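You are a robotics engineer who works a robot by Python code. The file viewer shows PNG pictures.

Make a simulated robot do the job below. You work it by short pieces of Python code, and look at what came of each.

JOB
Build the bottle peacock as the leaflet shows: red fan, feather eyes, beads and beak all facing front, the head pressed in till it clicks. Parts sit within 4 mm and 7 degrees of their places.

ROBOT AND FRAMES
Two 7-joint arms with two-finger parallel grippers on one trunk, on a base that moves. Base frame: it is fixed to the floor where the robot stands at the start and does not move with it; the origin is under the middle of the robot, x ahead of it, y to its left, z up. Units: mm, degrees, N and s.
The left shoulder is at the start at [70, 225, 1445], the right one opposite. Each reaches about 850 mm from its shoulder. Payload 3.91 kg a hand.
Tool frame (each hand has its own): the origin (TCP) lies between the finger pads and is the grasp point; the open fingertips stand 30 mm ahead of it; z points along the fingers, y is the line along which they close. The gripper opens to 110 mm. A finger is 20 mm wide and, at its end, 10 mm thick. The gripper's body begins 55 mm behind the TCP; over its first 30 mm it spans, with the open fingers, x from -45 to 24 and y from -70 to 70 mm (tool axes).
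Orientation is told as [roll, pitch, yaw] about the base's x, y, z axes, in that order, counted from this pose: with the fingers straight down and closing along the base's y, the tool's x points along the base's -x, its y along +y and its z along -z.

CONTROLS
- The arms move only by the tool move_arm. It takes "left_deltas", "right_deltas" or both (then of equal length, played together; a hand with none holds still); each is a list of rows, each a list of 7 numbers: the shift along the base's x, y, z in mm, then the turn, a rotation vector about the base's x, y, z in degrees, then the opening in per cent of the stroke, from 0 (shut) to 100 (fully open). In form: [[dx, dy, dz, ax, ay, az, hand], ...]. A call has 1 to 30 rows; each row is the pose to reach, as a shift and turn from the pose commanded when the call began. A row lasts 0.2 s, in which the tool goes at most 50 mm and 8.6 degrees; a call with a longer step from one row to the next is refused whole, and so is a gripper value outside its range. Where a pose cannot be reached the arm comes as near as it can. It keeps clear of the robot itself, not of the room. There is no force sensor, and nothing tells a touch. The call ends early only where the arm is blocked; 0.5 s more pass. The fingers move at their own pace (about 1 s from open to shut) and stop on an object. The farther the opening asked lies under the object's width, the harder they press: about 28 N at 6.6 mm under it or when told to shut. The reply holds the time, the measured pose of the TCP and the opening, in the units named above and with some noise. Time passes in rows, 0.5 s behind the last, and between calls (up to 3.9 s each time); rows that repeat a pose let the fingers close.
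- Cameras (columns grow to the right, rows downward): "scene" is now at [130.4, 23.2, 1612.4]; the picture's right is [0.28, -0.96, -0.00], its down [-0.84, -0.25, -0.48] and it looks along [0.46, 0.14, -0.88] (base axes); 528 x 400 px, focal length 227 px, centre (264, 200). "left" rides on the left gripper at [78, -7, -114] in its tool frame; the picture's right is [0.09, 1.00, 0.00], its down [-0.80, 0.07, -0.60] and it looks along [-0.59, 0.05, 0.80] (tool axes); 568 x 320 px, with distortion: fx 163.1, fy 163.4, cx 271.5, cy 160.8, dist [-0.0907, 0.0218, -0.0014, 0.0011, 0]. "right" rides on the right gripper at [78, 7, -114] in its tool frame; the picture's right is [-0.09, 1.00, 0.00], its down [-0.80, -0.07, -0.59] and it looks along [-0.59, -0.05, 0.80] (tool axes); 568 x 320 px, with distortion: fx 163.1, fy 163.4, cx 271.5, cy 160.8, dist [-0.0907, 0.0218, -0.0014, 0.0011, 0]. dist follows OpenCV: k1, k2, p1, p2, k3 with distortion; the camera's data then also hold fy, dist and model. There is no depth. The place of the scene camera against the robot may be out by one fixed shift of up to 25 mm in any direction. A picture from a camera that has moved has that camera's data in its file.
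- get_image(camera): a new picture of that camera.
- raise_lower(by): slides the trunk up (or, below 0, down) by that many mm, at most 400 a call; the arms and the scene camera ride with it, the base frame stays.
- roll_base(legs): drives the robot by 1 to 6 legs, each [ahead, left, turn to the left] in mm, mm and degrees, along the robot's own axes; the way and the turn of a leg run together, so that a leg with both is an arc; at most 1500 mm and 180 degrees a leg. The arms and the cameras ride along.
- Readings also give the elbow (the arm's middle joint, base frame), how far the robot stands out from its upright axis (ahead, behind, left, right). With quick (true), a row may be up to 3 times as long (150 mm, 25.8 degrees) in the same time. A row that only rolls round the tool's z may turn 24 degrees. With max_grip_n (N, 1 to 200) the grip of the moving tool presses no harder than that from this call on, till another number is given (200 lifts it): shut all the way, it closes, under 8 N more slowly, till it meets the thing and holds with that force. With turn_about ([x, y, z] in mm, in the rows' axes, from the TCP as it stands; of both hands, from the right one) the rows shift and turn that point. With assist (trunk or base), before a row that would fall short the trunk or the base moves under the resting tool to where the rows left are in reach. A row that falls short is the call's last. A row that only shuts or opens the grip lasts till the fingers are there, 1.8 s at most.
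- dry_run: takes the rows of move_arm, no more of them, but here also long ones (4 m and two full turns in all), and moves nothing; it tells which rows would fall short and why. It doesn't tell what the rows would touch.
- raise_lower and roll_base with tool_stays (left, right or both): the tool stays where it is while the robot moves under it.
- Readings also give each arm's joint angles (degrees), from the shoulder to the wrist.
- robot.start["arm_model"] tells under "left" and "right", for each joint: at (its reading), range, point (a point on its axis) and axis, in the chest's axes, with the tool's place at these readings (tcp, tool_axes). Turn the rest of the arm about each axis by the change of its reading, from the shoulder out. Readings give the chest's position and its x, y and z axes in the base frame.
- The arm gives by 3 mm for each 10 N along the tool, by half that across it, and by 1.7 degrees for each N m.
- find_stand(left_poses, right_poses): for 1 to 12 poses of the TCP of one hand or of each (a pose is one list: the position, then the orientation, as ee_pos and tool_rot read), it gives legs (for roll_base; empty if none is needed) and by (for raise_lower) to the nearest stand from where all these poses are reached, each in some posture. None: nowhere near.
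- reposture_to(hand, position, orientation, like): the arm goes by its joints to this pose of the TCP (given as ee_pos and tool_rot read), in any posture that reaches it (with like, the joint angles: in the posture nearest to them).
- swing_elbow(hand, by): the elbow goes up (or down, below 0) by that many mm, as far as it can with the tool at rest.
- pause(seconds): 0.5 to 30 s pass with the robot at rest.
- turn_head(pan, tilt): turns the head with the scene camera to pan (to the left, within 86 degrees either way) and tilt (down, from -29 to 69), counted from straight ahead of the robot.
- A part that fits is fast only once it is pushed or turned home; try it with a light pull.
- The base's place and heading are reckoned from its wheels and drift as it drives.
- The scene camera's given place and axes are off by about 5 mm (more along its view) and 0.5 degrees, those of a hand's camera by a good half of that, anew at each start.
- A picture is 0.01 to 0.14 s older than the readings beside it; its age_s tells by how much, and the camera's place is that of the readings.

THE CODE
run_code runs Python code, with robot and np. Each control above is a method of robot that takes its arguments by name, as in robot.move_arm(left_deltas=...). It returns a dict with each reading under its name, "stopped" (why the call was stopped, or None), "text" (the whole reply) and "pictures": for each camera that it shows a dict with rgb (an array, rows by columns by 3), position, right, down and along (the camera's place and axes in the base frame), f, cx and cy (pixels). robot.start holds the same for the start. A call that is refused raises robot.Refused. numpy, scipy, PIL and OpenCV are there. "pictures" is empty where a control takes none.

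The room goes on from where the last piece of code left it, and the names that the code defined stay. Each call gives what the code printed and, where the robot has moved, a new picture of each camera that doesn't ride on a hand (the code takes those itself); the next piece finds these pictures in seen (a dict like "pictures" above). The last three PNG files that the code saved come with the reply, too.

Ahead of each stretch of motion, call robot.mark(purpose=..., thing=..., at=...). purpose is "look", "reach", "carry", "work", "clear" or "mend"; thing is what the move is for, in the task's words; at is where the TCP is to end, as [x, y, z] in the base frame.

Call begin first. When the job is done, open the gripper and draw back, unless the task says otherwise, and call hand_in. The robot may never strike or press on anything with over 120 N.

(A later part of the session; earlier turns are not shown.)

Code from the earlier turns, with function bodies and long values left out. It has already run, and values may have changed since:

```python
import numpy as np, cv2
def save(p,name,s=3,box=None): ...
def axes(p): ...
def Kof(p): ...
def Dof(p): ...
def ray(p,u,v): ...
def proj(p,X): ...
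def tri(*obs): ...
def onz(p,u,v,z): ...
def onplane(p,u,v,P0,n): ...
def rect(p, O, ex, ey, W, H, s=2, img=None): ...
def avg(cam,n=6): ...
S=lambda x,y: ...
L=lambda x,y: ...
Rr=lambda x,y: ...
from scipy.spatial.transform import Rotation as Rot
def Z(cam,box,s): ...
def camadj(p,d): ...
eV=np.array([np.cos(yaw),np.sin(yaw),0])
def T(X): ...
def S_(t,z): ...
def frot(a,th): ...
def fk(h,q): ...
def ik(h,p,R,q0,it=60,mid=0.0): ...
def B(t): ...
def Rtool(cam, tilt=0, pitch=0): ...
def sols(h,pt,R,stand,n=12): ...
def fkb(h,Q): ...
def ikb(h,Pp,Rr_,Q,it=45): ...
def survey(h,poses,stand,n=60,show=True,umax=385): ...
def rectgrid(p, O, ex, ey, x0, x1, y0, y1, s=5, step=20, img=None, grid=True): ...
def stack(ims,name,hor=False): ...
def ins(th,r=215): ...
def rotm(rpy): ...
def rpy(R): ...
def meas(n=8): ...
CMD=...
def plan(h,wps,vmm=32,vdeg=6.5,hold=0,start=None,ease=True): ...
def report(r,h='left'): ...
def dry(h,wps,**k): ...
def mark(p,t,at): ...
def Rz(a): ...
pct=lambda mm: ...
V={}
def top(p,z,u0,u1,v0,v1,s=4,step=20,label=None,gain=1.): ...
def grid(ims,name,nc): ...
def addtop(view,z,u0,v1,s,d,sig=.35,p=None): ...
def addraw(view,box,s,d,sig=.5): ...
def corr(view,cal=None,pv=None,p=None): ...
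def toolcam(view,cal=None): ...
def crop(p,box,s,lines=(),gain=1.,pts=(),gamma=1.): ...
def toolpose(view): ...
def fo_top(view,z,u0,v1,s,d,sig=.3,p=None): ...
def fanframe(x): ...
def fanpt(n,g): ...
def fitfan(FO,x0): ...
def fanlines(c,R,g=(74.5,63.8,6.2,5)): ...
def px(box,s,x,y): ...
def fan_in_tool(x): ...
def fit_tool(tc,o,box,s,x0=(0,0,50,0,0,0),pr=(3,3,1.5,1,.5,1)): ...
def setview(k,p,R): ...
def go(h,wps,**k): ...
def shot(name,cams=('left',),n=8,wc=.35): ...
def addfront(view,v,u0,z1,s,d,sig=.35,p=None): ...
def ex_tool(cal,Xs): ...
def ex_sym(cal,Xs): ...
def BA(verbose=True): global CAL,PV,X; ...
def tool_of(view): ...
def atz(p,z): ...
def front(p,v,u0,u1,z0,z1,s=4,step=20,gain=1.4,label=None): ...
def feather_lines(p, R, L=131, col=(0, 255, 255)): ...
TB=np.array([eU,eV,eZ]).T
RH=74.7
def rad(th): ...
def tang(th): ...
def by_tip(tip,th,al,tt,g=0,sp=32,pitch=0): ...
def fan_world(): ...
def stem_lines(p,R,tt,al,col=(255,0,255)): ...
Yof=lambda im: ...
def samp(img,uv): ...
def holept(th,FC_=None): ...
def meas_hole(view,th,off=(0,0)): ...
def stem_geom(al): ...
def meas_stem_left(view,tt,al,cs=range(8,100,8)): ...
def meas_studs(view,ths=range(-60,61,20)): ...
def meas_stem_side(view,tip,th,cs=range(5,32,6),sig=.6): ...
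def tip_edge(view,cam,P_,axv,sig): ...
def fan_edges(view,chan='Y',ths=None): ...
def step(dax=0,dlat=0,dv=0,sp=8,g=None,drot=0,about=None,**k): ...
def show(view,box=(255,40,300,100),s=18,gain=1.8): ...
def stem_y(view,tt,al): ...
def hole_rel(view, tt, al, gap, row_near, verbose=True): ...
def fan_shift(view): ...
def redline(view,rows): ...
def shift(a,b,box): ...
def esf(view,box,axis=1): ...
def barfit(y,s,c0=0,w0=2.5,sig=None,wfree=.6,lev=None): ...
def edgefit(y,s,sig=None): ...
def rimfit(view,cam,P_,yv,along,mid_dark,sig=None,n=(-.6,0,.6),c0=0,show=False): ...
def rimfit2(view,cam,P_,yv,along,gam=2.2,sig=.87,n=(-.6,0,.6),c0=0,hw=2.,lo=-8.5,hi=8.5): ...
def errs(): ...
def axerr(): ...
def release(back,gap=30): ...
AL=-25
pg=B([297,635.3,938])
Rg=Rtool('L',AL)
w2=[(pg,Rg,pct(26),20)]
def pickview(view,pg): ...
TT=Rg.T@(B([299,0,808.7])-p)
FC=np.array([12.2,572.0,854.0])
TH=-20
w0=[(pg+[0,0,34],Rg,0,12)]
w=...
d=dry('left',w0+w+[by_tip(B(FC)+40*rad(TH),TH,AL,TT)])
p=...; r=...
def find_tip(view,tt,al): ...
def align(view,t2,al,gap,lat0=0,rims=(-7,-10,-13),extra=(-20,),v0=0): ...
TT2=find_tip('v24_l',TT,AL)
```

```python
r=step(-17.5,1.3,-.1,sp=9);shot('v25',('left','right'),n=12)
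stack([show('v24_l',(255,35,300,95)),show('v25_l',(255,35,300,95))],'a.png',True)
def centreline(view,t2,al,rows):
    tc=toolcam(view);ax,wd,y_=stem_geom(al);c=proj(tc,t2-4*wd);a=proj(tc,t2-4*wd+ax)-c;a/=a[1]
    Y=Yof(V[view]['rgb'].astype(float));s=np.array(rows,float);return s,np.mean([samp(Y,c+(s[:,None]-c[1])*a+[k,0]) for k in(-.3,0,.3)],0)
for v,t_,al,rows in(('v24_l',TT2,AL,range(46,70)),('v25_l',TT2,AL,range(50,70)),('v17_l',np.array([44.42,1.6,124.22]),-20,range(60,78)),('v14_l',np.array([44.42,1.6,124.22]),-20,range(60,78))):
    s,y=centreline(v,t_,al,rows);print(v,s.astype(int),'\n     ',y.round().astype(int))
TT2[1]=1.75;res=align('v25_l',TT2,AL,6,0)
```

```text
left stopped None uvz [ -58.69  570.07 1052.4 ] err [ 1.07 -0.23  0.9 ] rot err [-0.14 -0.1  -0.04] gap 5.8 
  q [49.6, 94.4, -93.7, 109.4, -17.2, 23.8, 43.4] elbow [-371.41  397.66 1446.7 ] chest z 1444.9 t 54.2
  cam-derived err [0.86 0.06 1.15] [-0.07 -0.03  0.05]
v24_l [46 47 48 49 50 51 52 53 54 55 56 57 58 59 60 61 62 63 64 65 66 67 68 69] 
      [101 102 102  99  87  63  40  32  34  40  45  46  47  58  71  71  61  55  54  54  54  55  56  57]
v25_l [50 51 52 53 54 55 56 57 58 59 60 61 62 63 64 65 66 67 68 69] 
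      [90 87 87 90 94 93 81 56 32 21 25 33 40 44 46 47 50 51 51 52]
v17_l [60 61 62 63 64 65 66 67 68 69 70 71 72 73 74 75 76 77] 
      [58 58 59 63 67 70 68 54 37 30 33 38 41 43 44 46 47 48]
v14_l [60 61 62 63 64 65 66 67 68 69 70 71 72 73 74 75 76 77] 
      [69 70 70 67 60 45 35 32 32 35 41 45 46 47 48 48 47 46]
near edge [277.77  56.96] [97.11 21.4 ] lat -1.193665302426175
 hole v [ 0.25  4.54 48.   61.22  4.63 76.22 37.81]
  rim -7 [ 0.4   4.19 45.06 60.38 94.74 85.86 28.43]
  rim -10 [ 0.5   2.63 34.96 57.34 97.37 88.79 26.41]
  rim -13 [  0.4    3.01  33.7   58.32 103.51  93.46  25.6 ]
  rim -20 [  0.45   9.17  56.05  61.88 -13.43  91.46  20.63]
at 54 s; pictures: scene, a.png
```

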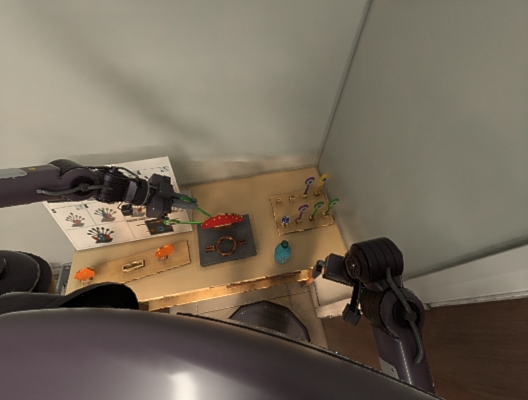

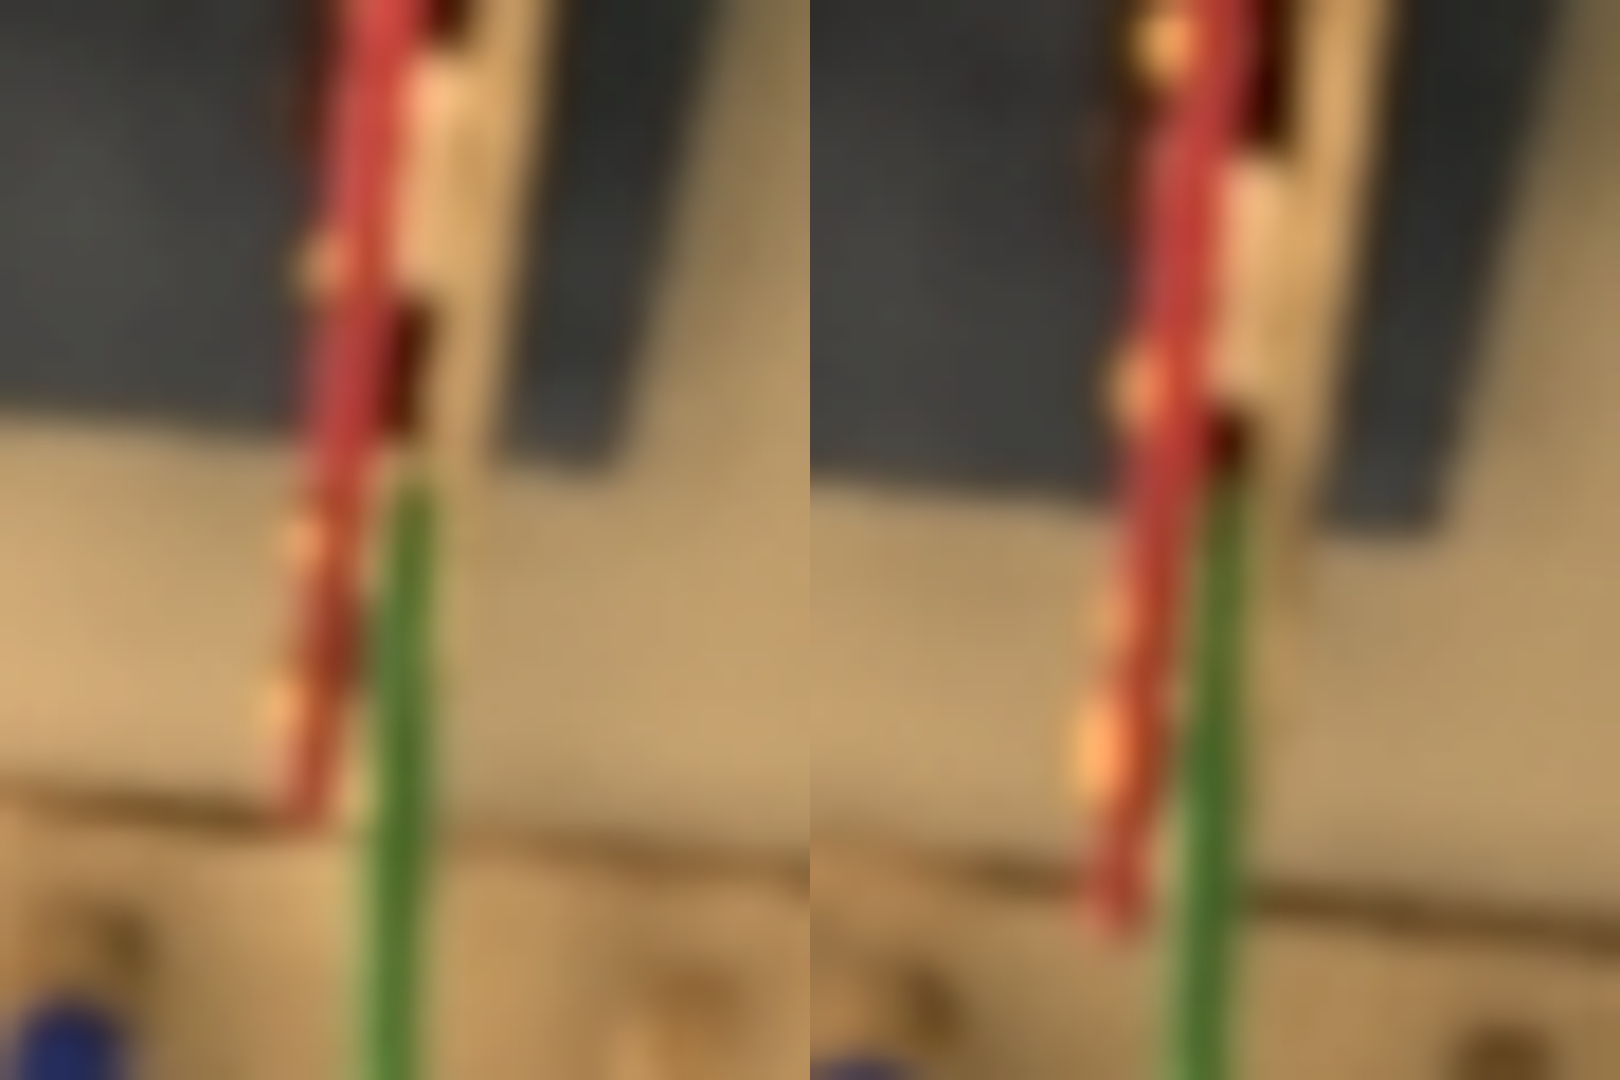

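```python
def enter(gap,dlat,dv,depth=4):
    p,R,g=CMD['left'];q=p+dlat*tang(TH)+dv*eV
    r=go('left',[(q-min(2,gap/3)*rad(TH),R,0,2),(q-(gap+depth)*rad(TH),R,0,2.5)],ease=False);return axerr()
e=enter(6,-.1,.3);shot('v26',('left',),n=12)
stack([show('v25_l',(255,35,300,95)),show('v26_l',(255,35,300,95))],'a.png',True)
s,y=centreline('v26_l',TT2,AL,range(52,72));print(s.astype(int),'\n',y.round().astype(int))
```

```text
left stopped None uvz [ -55.61  571.67 1042.9 ] err [0.83 1.07 0.84] rot err [-0.14 -0.1  -0.04] gap 5.8 
  q [48.9, 92.7, -94.3, 108.2, -16.0, 23.4, 43.3] elbow [-367.99  404.74 1439.2 ] chest z 1444.9 t 55.5
  axial err 0.3 lateral 1.3 v 1.1
  cam-derived err [1.96 1.26 0.36] [-0.04 -0.1   0.06]
[52 53 54 55 56 57 58 59 60 61 62 63 64 65 66 67 68 69 70 71] 
 [91 93 93 92 92 92 92 89 81 63 41 33 36 41 46 49 50 51 51 50]
at 56 s; pictures: scene, a.png
```

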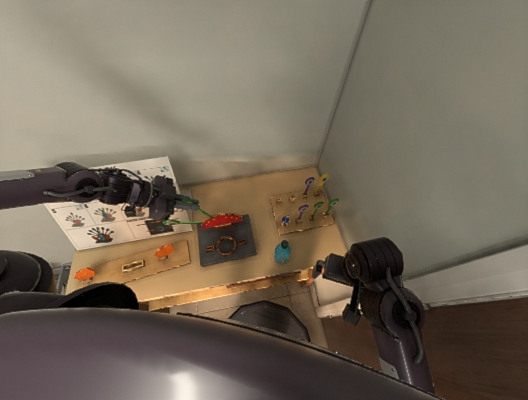

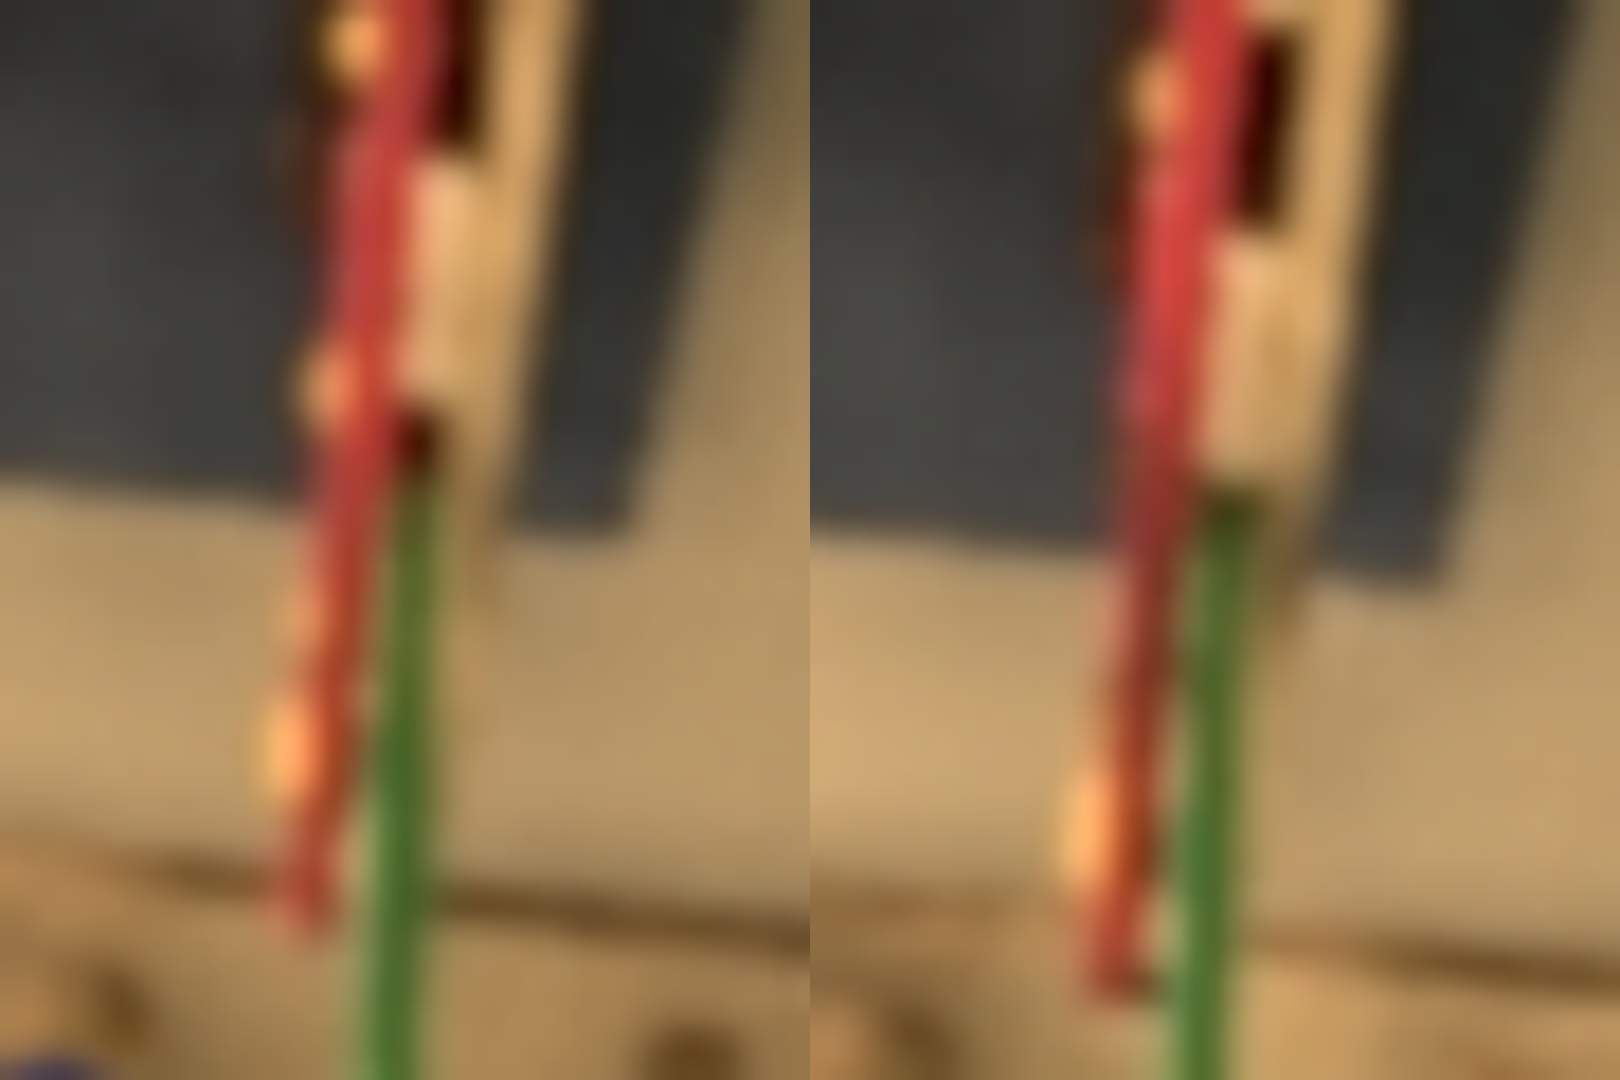

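```python
def seat(done=4):
    r=step(-6,0,0,sp=3,ease=False);e=axerr()
    if e>2.5: print('BLOCKED');return False
    r=step(-(33.5-done-6),0,0,sp=5);e=axerr();return e
e=seat();shot('v27',('left',),n=8,wc=0)
p,R=V['v27_l']['tool'];print('tip radius',(p+R@TT2-B(FC))@rad(TH))
stack([show('v26_l',(255,35,300,95)),show('v27_l',(255,35,300,95))],'a.png',True)
```

```text
left stopped None uvz [ -54.15  570.48 1036.9 ] err [ 0.23 -0.12  0.47] rot err [-0.14 -0.1  -0.04] gap 5.8 
  q [48.5, 91.7, -94.5, 107.5, -15.5, 23.1, 43.3] elbow [-365.17  408.57 1436.6 ] chest z 1444.9 t 56.5
  axial err 0.3 lateral 0.8 v 0.1
left stopped None uvz [ -46.88  571.13 1017.7 ] err [-0.53  0.53  3.36] rot err [ 0.07 -0.4  -0.13] gap 5.8 
  q [46.9, 88.1, -95.3, 104.6, -12.8, 22.5, 43.1] elbow [-359.12  414.17 1425.  ] chest z 1445.7 t 57.9
  axial err 3.2 lateral 0.8 v 0.5
  cam-derived err [0.02 0.31 3.21] [ 0.16 -0.44  0.04]
tip radius 44.96845947788804
at 58 s; pictures: scene, a.png
```

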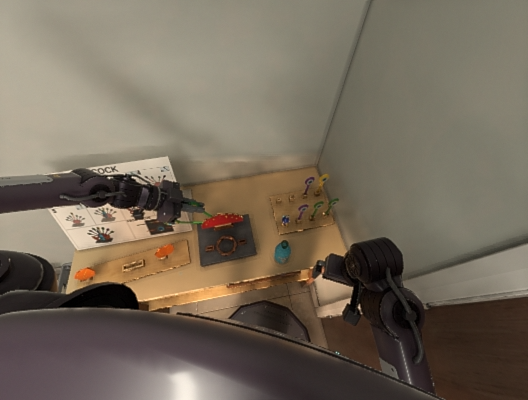

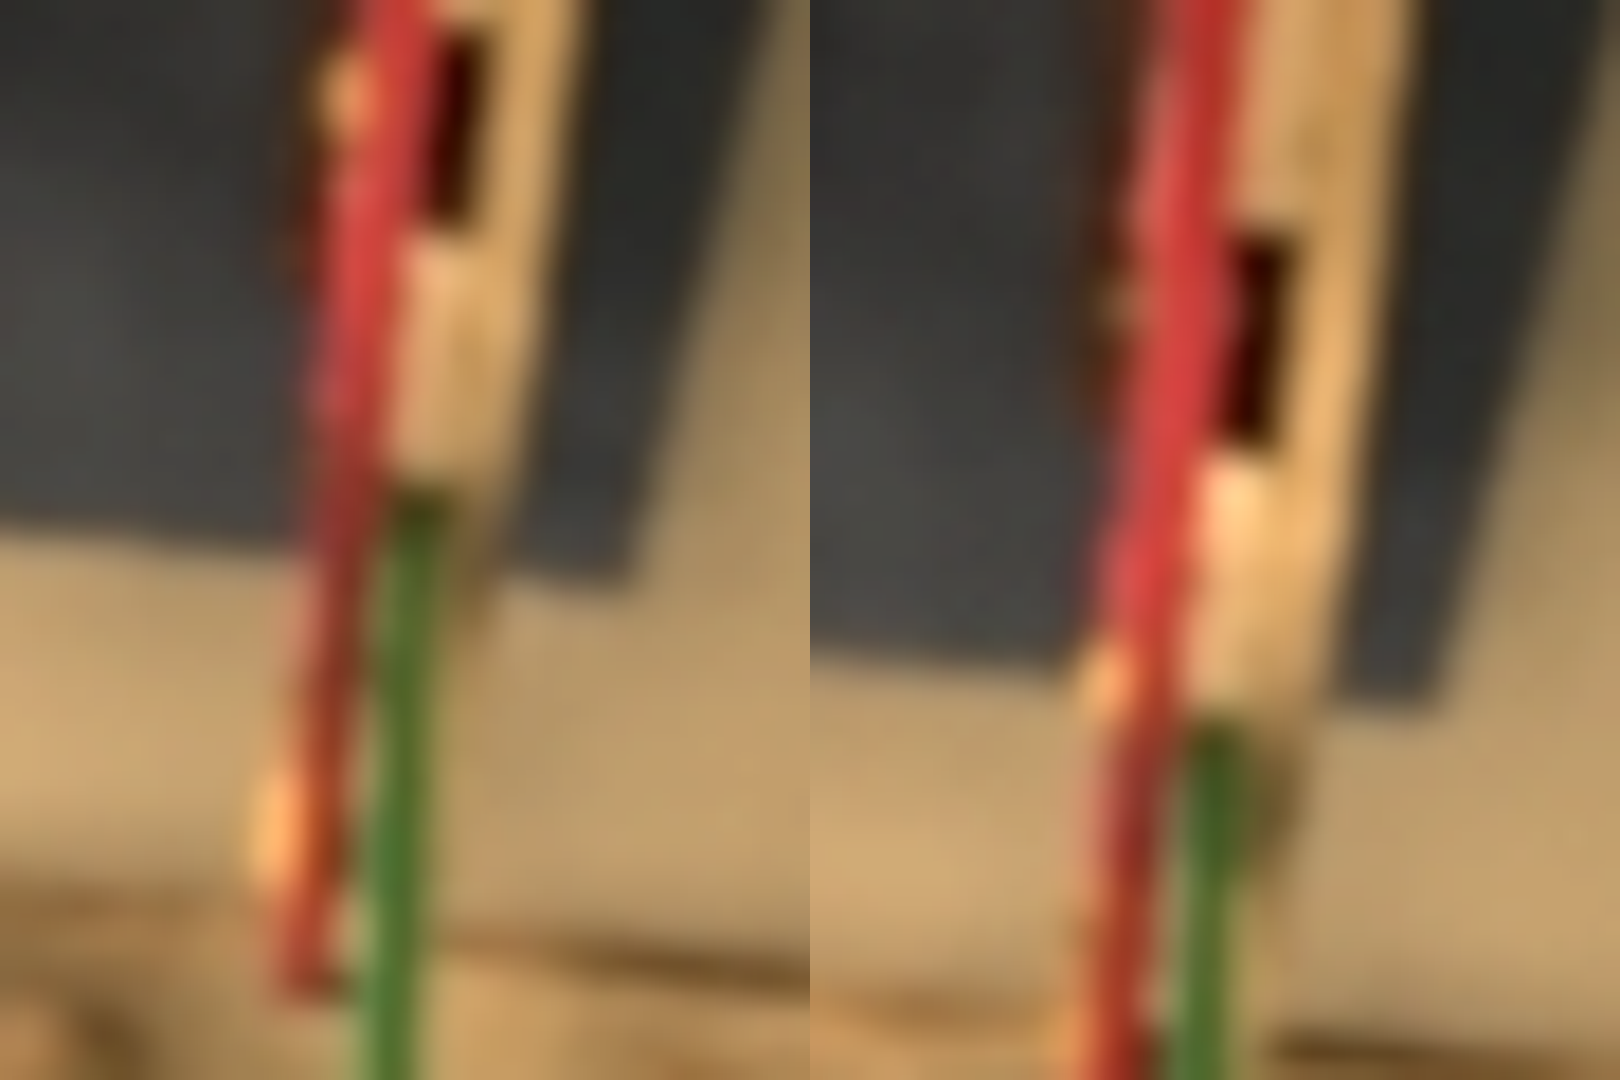

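```python
G=pct(30)
AL=-25;pg=B([351.2,535.2,939.5]);Rg=Rtool('L',AL)
mark('clear','green feather',CMD['left'][0]+B([0,0,65]))
release(3)
p,R,g=CMD['left']
w=[(p+B([0,0,55]),Rtool('L',-43),G,22),(B([60,565,1085]),Rtool('L',-35),G),(B([280,540,1045]),Rg,G),(pg+B([-10,0,62]),Rg,G),(pg,Rg,pct(26),20)]
d=dry('left',w+[(pg+[0,0,40],Rg,0)])
if d['text'].startswith('every'):
    mark('reach','green feather',pg)
    r=go('left',w);shot('v28',('left','scene'));pickview('v28_l',B([352.5,536.5,939.5]))
```

```text
left stopped None uvz [ -47.24  571.32 1017.7 ] err [0.13 0.72 0.54] rot err [-0.  -0.2  0. ] gap 30.0 
  q [47.0, 88.4, -95.2, 104.9, -13.2, 22.2, 43.1] elbow [-358.71  417.88 1424.7 ] chest z 1444.5 t 58.8
21 rows: every row is in reach
left stopped None uvz [352.42 535.27 940.1 ] err [1.22 0.07 0.6 ] rot err [0.09 0.2  0.04] gap 26.1 
  q [59.8, 12.6, -94.3, 61.7, -40.9, -12.5, 67.6] elbow [ -23.6   501.66 1292.7 ] chest z 1444.9 t 64.0
  cam-derived err [ 0.95  0.32 -0.48] [0.22 0.09 0.06]
at 64 s; pictures: scene, a.png
```

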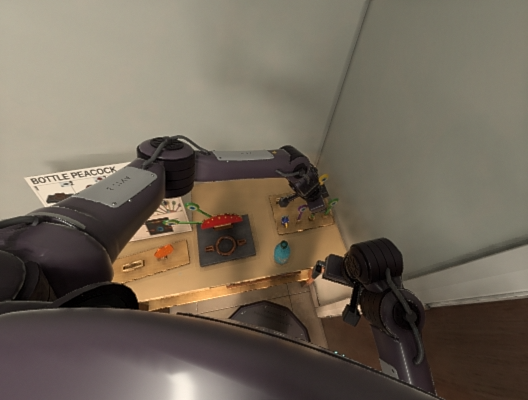

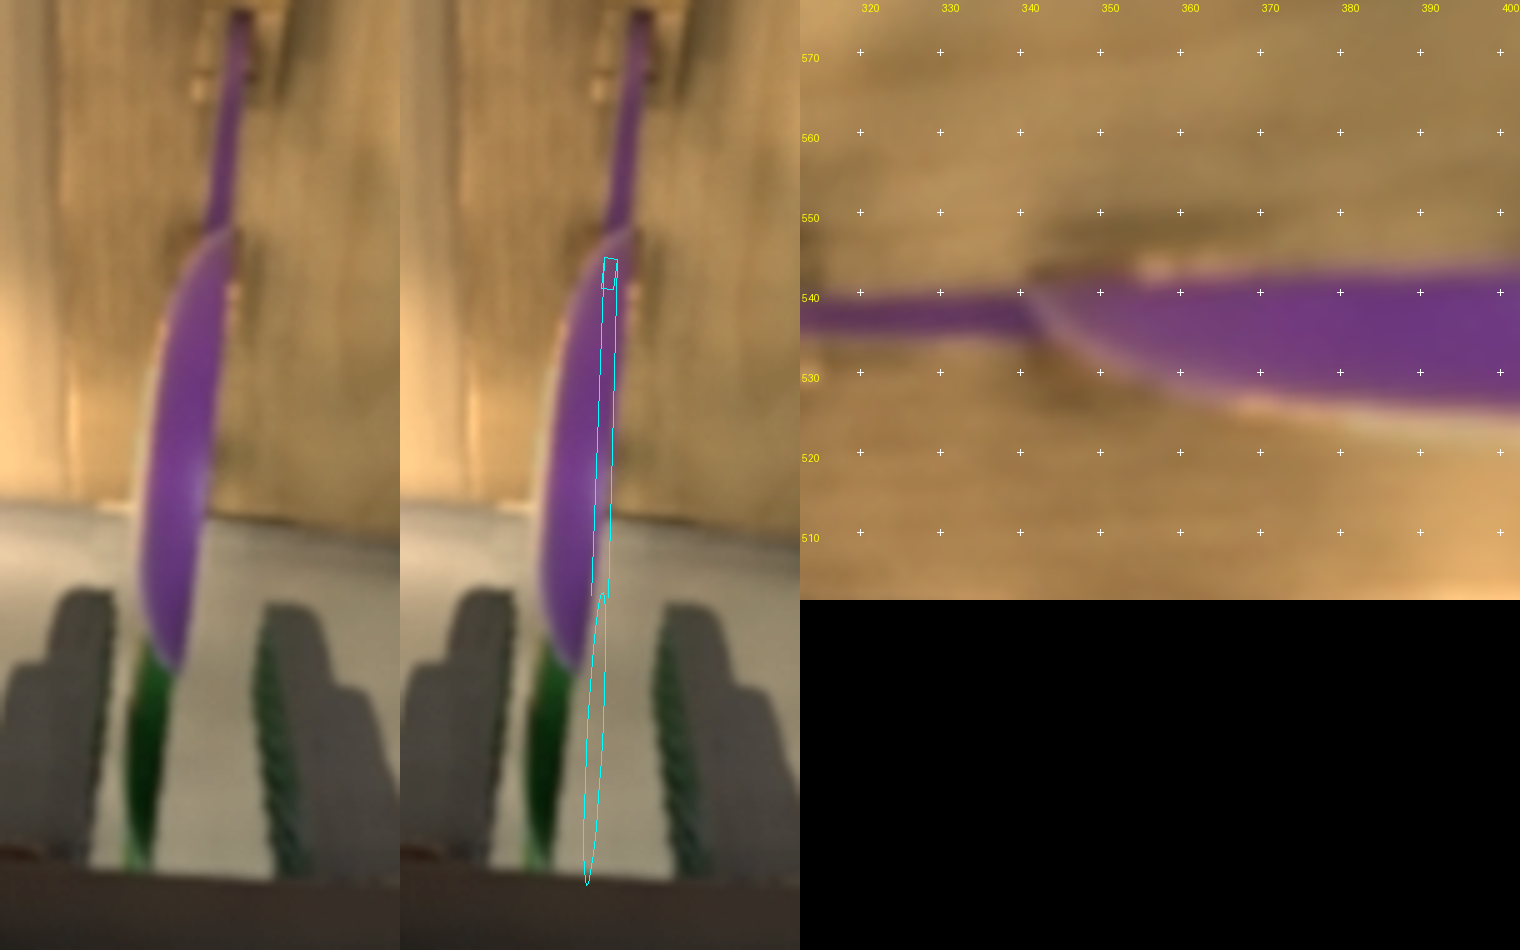

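```python
r=go('left',[(pg,Rg,0)]);shot('v29')
p,R=V['v29_l']['tool'];TT=Rg.T@(B([352.5,0,808.7])-p);TT[1]=1.6;print(TT)
TH=20
w0=[(pg+[0,0,36],Rg,0,12),by_tip(B([340,572,880]),0,AL,TT,sp=22),by_tip(B([215,574,925]),6,AL,TT)]
w=[by_tip(B([95,572,958]),16,AL,TT),by_tip(B(FC)+(RH+22)*rad(TH),TH,AL,TT,sp=18)]
for x in w0+w: print(T(x[0]))
mark('carry','green feather',by_tip(B(FC)+45*rad(TH),TH,AL,TT)[0])
d=dry('left',w0+w+[by_tip(B(FC)+40*rad(TH),TH,AL,TT)])
if d['text'].startswith('every') and r['left_finger_gap']>4:
    r=go('left',w0);shot('v30',('left',),n=12)
    r=go('left',w);shot('v31',('left','right'),n=12)
    p,R=V['v31_l']['tool'];L_=fan_world()+stem_lines(p,R,TT,AL)
    stack([crop(corr('v30_l'),(250,20,305,130),9,[],1.8),crop(corr('v31_l'),(250,20,305,130),9,[],1.8),crop(corr('v31_l'),(250,20,305,130),9,L_,1.8)],'a.png',True)
    front(corr('v31_r'),572,-60,110,880,1010,8,10,gain=1.3).save('b.png')
    TT2=find_tip('v30_l',TT,AL)
```

```text
left stopped None uvz [352.25 535.01 940.3 ] err [ 1.05 -0.19  0.8 ] rot err [-0.09  0.2   0.16] gap 6.1 
  q [59.7, 12.6, -94.2, 61.7, -41.0, -12.4, 67.6] elbow [ -23.6   501.66 1292.7 ] chest z 1444.9 t 65.0
  cam-derived err [ 0.79  0.   -0.32] [0.13 0.1  0.04]
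[ 54.83   1.6  119.14]
[351.2 535.2 975.5]
[ 339.34  570.4  1011.15]
[ 228.06  572.4  1055.5 ]
[ 130.52  570.4  1084.25]
[  89.51  570.4  1068.34]
18 rows: every row is in reach
left stopped None uvz [ 229.18  572.11 1054.7 ] err [ 1.12 -0.29 -0.8 ] rot err [-0.19  0.   -0.07] gap 6.1 
  q [69.2, 37.3, -87.5, 91.6, -60.7, -13.0, 76.4] elbow [-137.52  540.28 1356.3 ] chest z 1445.8 t 67.8
  cam-derived err [0.59 0.14 1.01] [-0.08  0.2   0.  ]
left stopped None uvz [  89.62  571.9  1069.5 ] err [0.11 1.5  1.16] rot err [ 0.  -0.3  0.2] gap 6.1 
  q [72.1, 52.6, -89.2, 105.0, -74.2, -13.1, 79.0] elbow [-212.72  529.06 1386.8 ] chest z 1445.8 t 70.2
  cam-derived err [1.78 0.38 1.32] [ 0.12 -0.25  0.19]
stem y 1.9058459314953748 slope [-0.   0.3] [0.44 0.37 0.28 0.12 0.03 0.27 0.45 0.33 0.35 0.25]
tip profile [82. 81. 81. 81. 81. 80. 78. 75. 70. 66. 63. 60. 59. 58. 58. 57. 56. 56. 56. 55. 56.]
tip px [277.57  60.42] levels [81.06 58.03] tt [ 55.82   1.91 118.68] lat change -1.0857687511166099
at 70 s; pictures: scene, a.png, b.png
```

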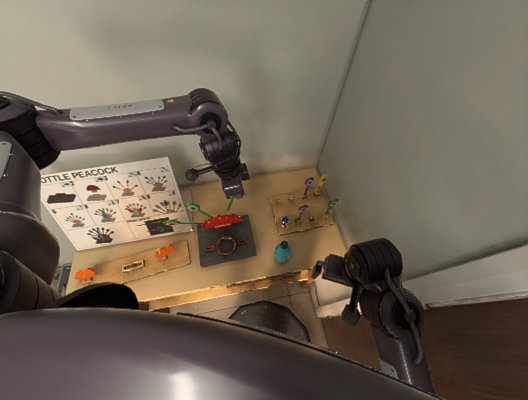

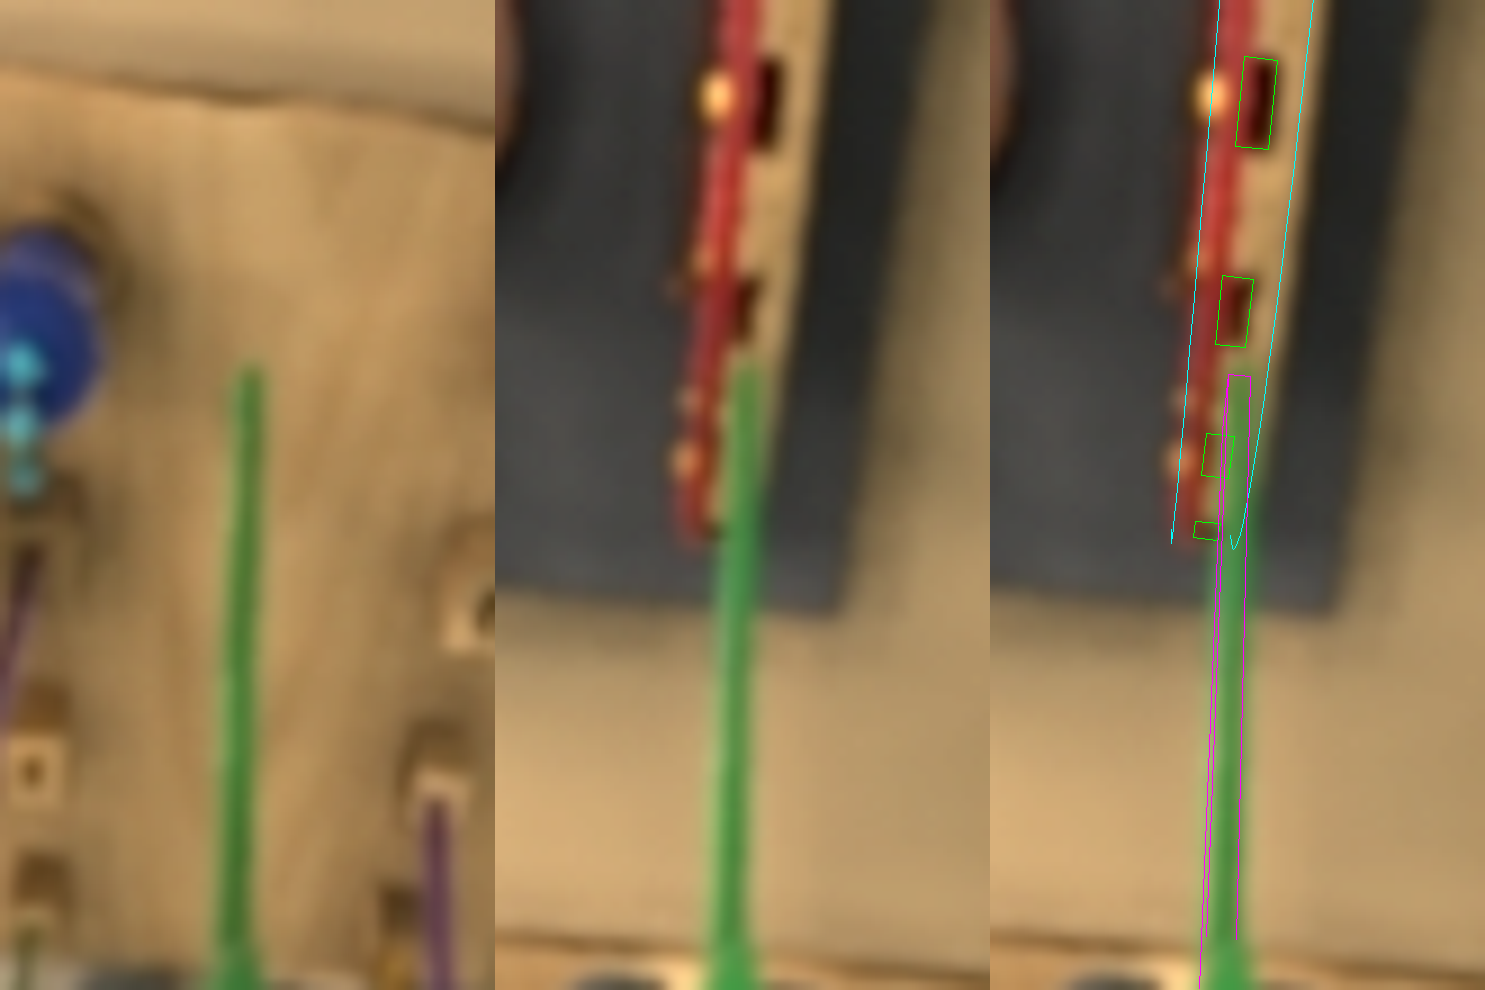

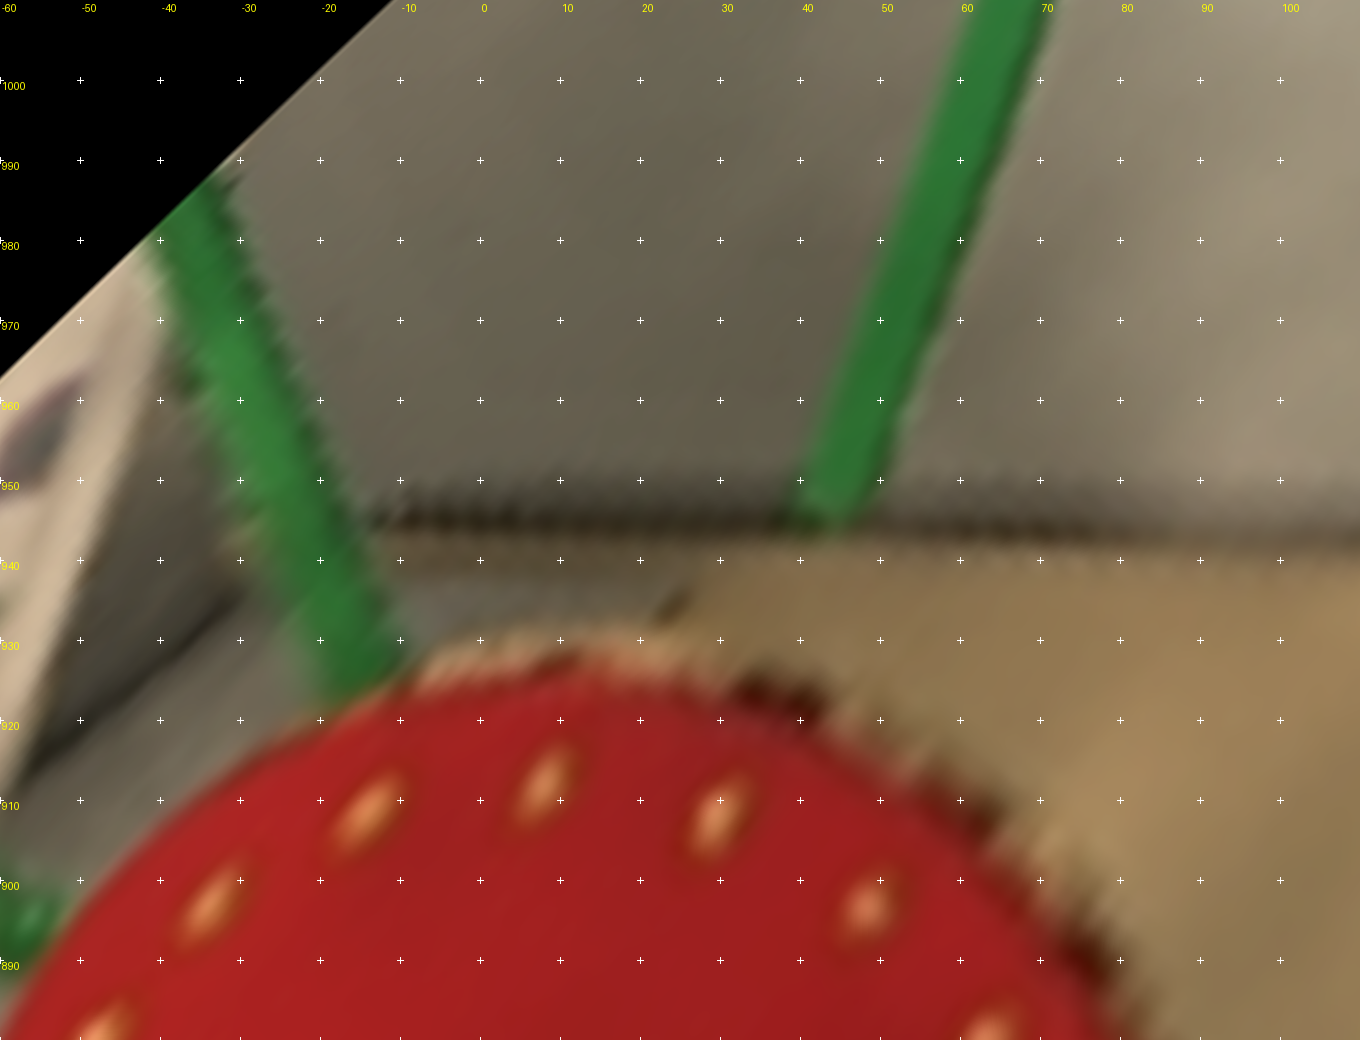

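```python
TT2[1]=1.8;p,R=V['v31_l']['tool'];gap=(p+R@TT2-B(FC))@rad(TH)-75;print('gap',gap)
lat,hv,rv=align('v31_l',TT2,AL,gap,1)
dv=np.median([hv,hv,*rv]);print('corr',lat+.75,dv)
r=step(-(gap-6),lat+.75,dv,sp=9);shot('v32',('left',),n=12)
stack([show('v31_l',(255,35,300,95)),show('v32_l',(255,35,300,95))],'a.png',True)
s,y=centreline('v32_l',TT2,AL,range(50,70));print(s.astype(int),'\n',y.round().astype(int))
res=align('v32_l',TT2,AL,6,-.7)
```

```text
gap 22.541168578818073
near edge [277.95  50.02] [85.08 27.02] lat 0.37100725058937883
 hole v [-0.25  1.44 37.4  43.27 23.84 82.43 23.39]
  rim -7 [-0.    4.16 51.11 53.85 86.91 77.76 18.74]
  rim -10 [-0.    4.56 42.78 54.06 84.62 80.34 19.1 ]
  rim -13 [-0.05  4.28 41.71 53.48 89.92 87.72 19.03]
  rim -20 [  0.2    8.16  92.4   56.5  -16.37  84.64  14.27]
corr 1.121007250589379 -0.025000000000008793
left stopped None uvz [  85.55  570.45 1052.7 ] err [0.64 0.07 0.29] rot err [ 0.1  -0.3   0.11] gap 6.1 
  q [70.2, 52.9, -90.0, 104.0, -71.8, -14.4, 77.2] elbow [-213.5  527.2 1377.7] chest z 1445.8 t 71.1
  cam-derived err [ 0.57  2.03 -0.83] [ 0.23 -0.25  0.16]
[50 51 52 53 54 55 56 57 58 59 60 61 62 63 64 65 66 67 68 69] 
 [71 73 75 75 75 67 48 26 16 23 36 46 50 52 54 57 57 58 58 55]
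near edge [277.83  56.06] [76.23 16.28] lat -0.6174958553560698
 hole v [ 0.35  2.6  40.66 38.67  5.55 65.25 20.11]
  rim -7 [ 0.2   2.19 35.89 43.61 76.65 75.03 19.93]
  rim -10 [ 0.35  3.13 36.32 45.62 78.02 77.2  18.67]
  rim -13 [ 0.1   3.96 34.3  49.31 79.13 79.54 19.64]
  rim -20 [ 0.2   9.28 74.99 56.65 -8.82 83.43 17.74]
at 71 s; pictures: scene, a.png
```

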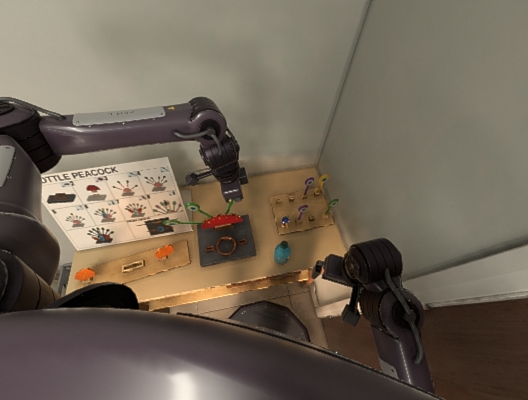

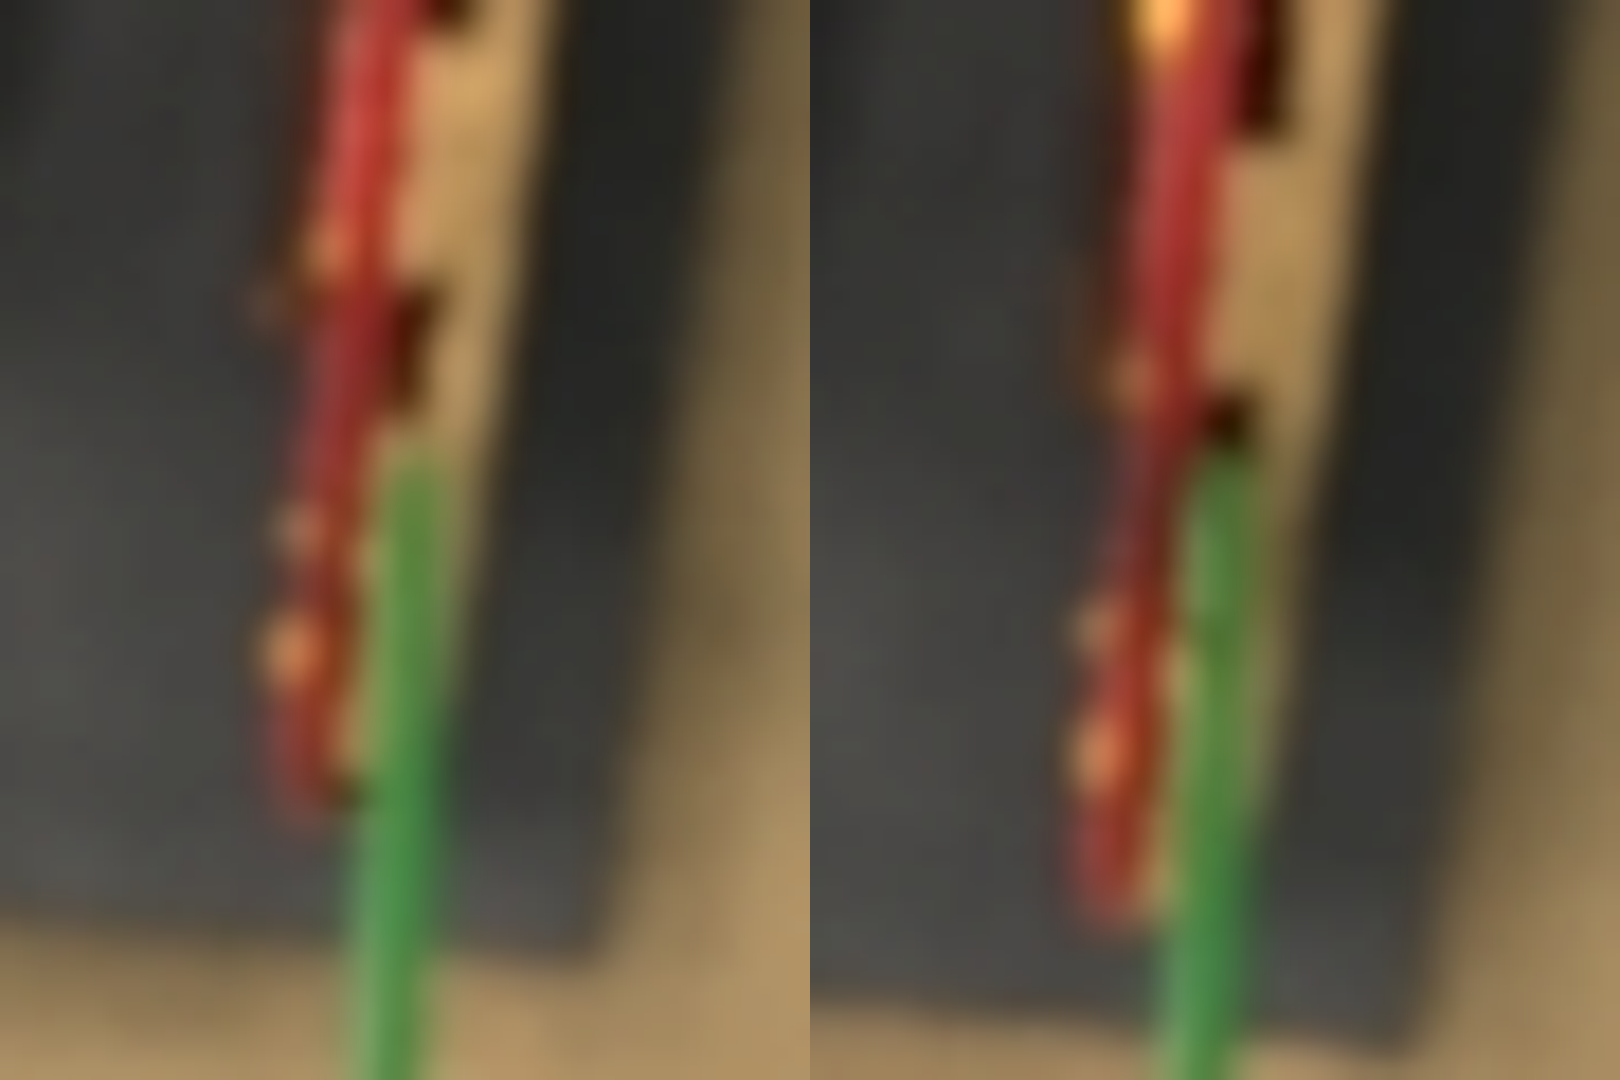

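```python
def insert(gap,dlat,dv,tag):
    e=enter(gap,dlat,dv,5.5)
    if e>2.6: print('BLOCKED at mouth');shot(tag,('left','right'),n=12,wc=0);return False
    r=step(-28,0,0,sp=5);e=axerr();shot(tag,('left','right'),n=8,wc=0)
    p,R=V[tag+'_l']['tool'];print('tip radius',(p+R@TT2-B(FC))@rad(TH));return True
ok=insert(6,.1,.2,'v33')
stack([show('v32_l',(255,35,300,95)),show('v33_l',(255,35,300,95))],'a.png',True)
```

```text
left stopped None uvz [  82.05  570.09 1041.8 ] err [ 0.98 -0.49  0.23] rot err [ 0.  -0.3  0.1] gap 6.1 
  q [69.0, 53.0, -90.5, 103.2, -70.3, -15.0, 75.9] elbow [-220.66  523.73 1374.6 ] chest z 1445.8 t 72.5
  axial err 0.2 lateral 0.8 v -0.0
left stopped None uvz [  74.07  569.93 1017.8 ] err [ 2.58 -0.65  2.54] rot err [ 0.2  -0.2   0.02] gap 6.1 
  q [68.1, 53.4, -93.7, 101.5, -65.9, -15.6, 73.4] elbow [-218.96  525.99 1370.  ] chest z 1447.0 t 74.3
  axial err 3.5 lateral 1.5 v -0.8
  cam-derived err [ 2.72 -1.17  3.33] [ 0.27 -0.19  0.1 ]
tip radius 44.11832434782583
at 74 s; pictures: scene, a.png
```

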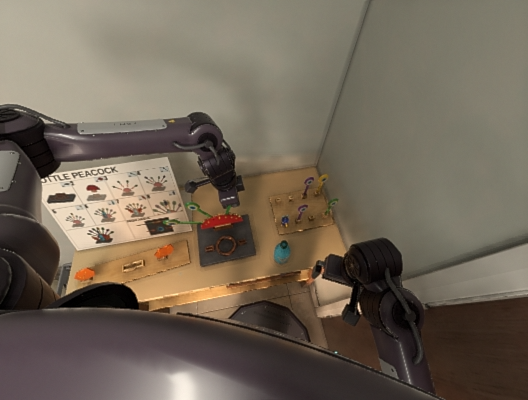

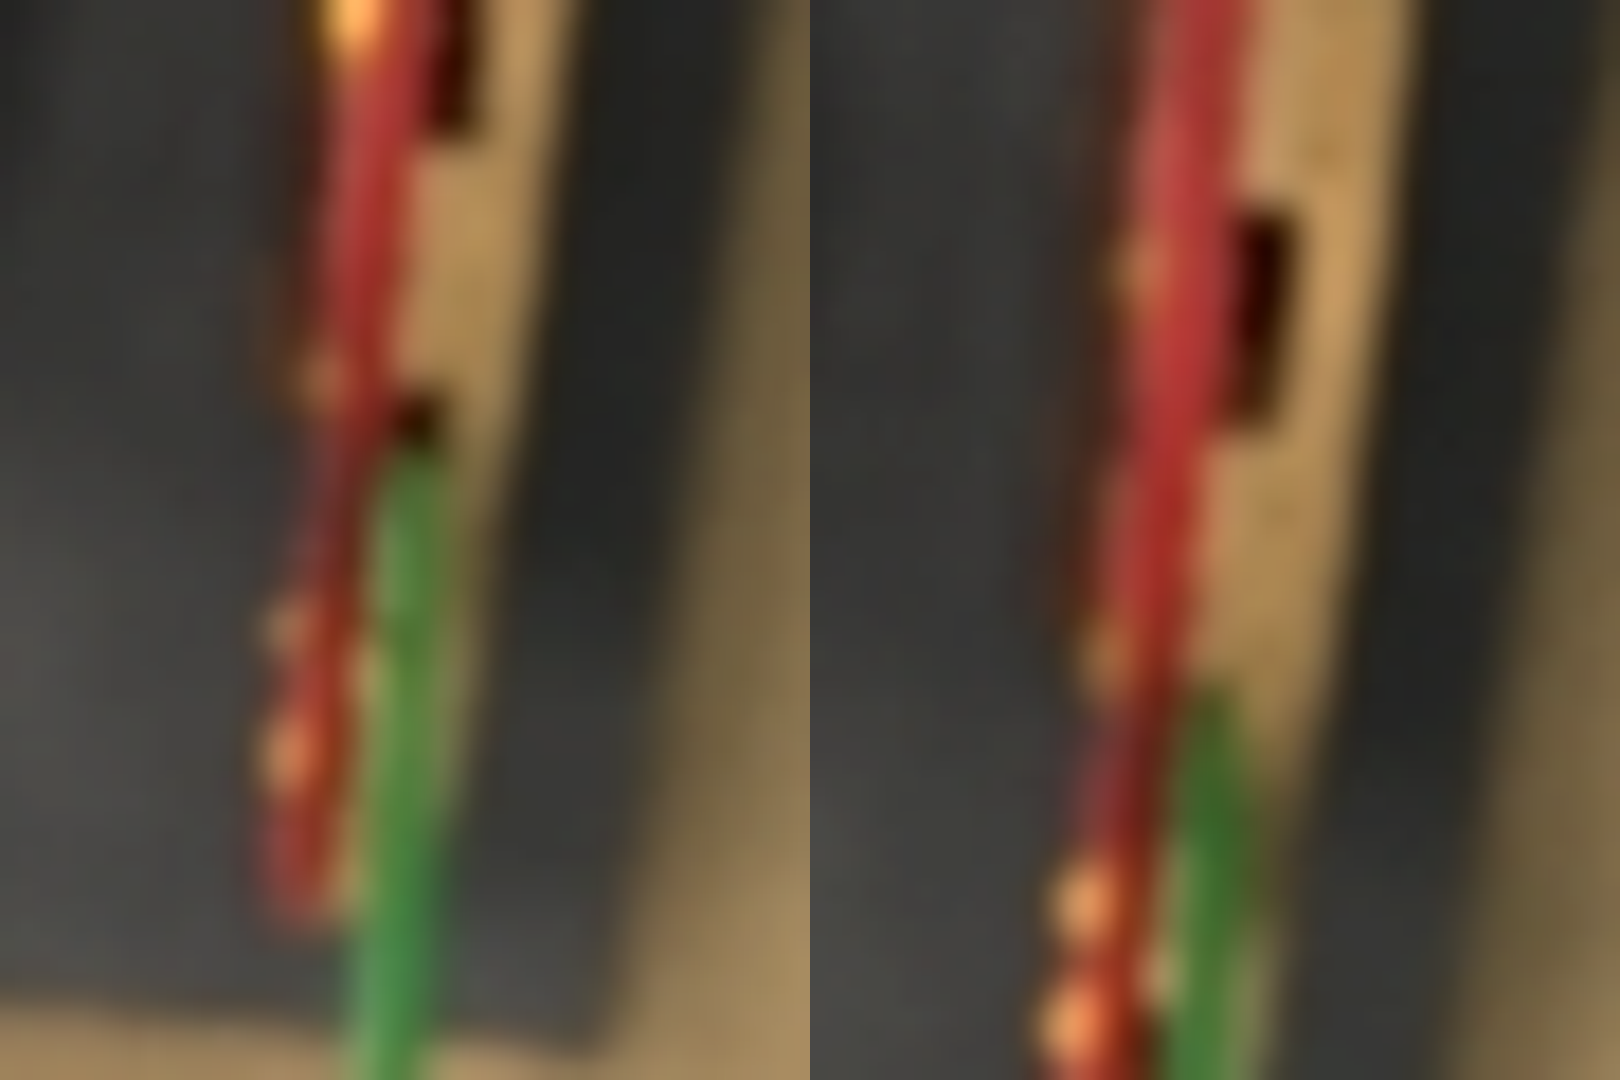

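```python
mark('clear','green feather',CMD['left'][0]+B([30,0,50]))
release(3.3)
p,R,g=CMD['left']
def longdry(h,wps):
    p0,Rs,g0=CMD[h];rows=[[*(np.asarray(w_[0])-p0),*np.degrees(Rot.from_matrix(w_[1]@Rs.T).as_rotvec()),w_[2]] for w_ in wps]
    r=robot.dry_run(**{h+'_deltas':[[round(float(x),2) for x in r_] for r_ in rows]});return r['text']
for al,zg in((-30,940),(-35,942),(-40,948)):
    pg=B([405,535.2,zg]);Rg=Rtool('L',al);tt=Rg.T@(B([406.5,536.8,808.7])-pg)
    w=[(p+B([30,0,45]),Rtool('L',-8),G),(B([300,540,1060]),Rg,G),(pg+B([-10,0,62]),Rg,G),(pg,Rg,G),(pg+[0,0,36],Rg,0),by_tip(B([395,572,880]),0,al,tt),by_tip(B([240,574,905]),25,al,tt),by_tip(B([140,572,915]),52,al,tt),by_tip(B(FC)+97*rad(60),60,al,tt),by_tip(B(FC)+41*rad(60),60,al,tt)]
    print(al,longdry('left',w))
    survey('left',{'pre':(T(w[-2][0]),w[-2][1]),'in':(T(w[-1][0]),w[-1][1])},(58,88,-15,1445),100)
```

```text
left stopped None uvz [  71.96  570.56 1018.6 ] err [-0.66 -0.02  0.24] rot err [ 0.1  -0.2   0.01] gap 30.1 
  q [68.1, 53.5, -93.6, 101.9, -66.1, -15.7, 73.6] elbow [-219.91  522.21 1373.  ] chest z 1447.6 t 75.2
-30 left hand would fall short: row 9 (row 9: the arm would meet the robot's body; short by 30.0 mm and 6.0 degrees; another posture of the arm reaches the last pose; with assist the robot looks for a place from which the rows are in reach)
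   pre 52 [  46.  -10.  -17.   25.  -74. -105.   33.] el [  53.  424. 1255.] mg 10 elu -0.0 108.0
   in 51 [  24.    3.  -34.   62.   -1. -107.  -32.] el [ -40.  378. 1180.] mg 8 elu -41.0 92.0
-35 every row is in reach
   pre 63 [  28.   -2.  -33.   61.   -1. -107.  -32.] el [ -11.  380. 1189.] mg 8 elu -12.0 106.0
   in 55 [  22.    3.  -32.   66.    1. -105.  -36.] el [ -51.  369. 1173.] mg 10 elu -51.0 78.0
-40 every row is in reach
   pre 58 [  81.   -8. -136.   47.  -70.   22.   88.] el [  83.  480. 1385.] mg 11 elu -18.0 95.0
   in 61 [  78.    2. -129.   55.  -70.   10.   87.] el [  40.  506. 1370.] mg 14 elu -56.0 59.0
at 75 s; pictures: scene
```

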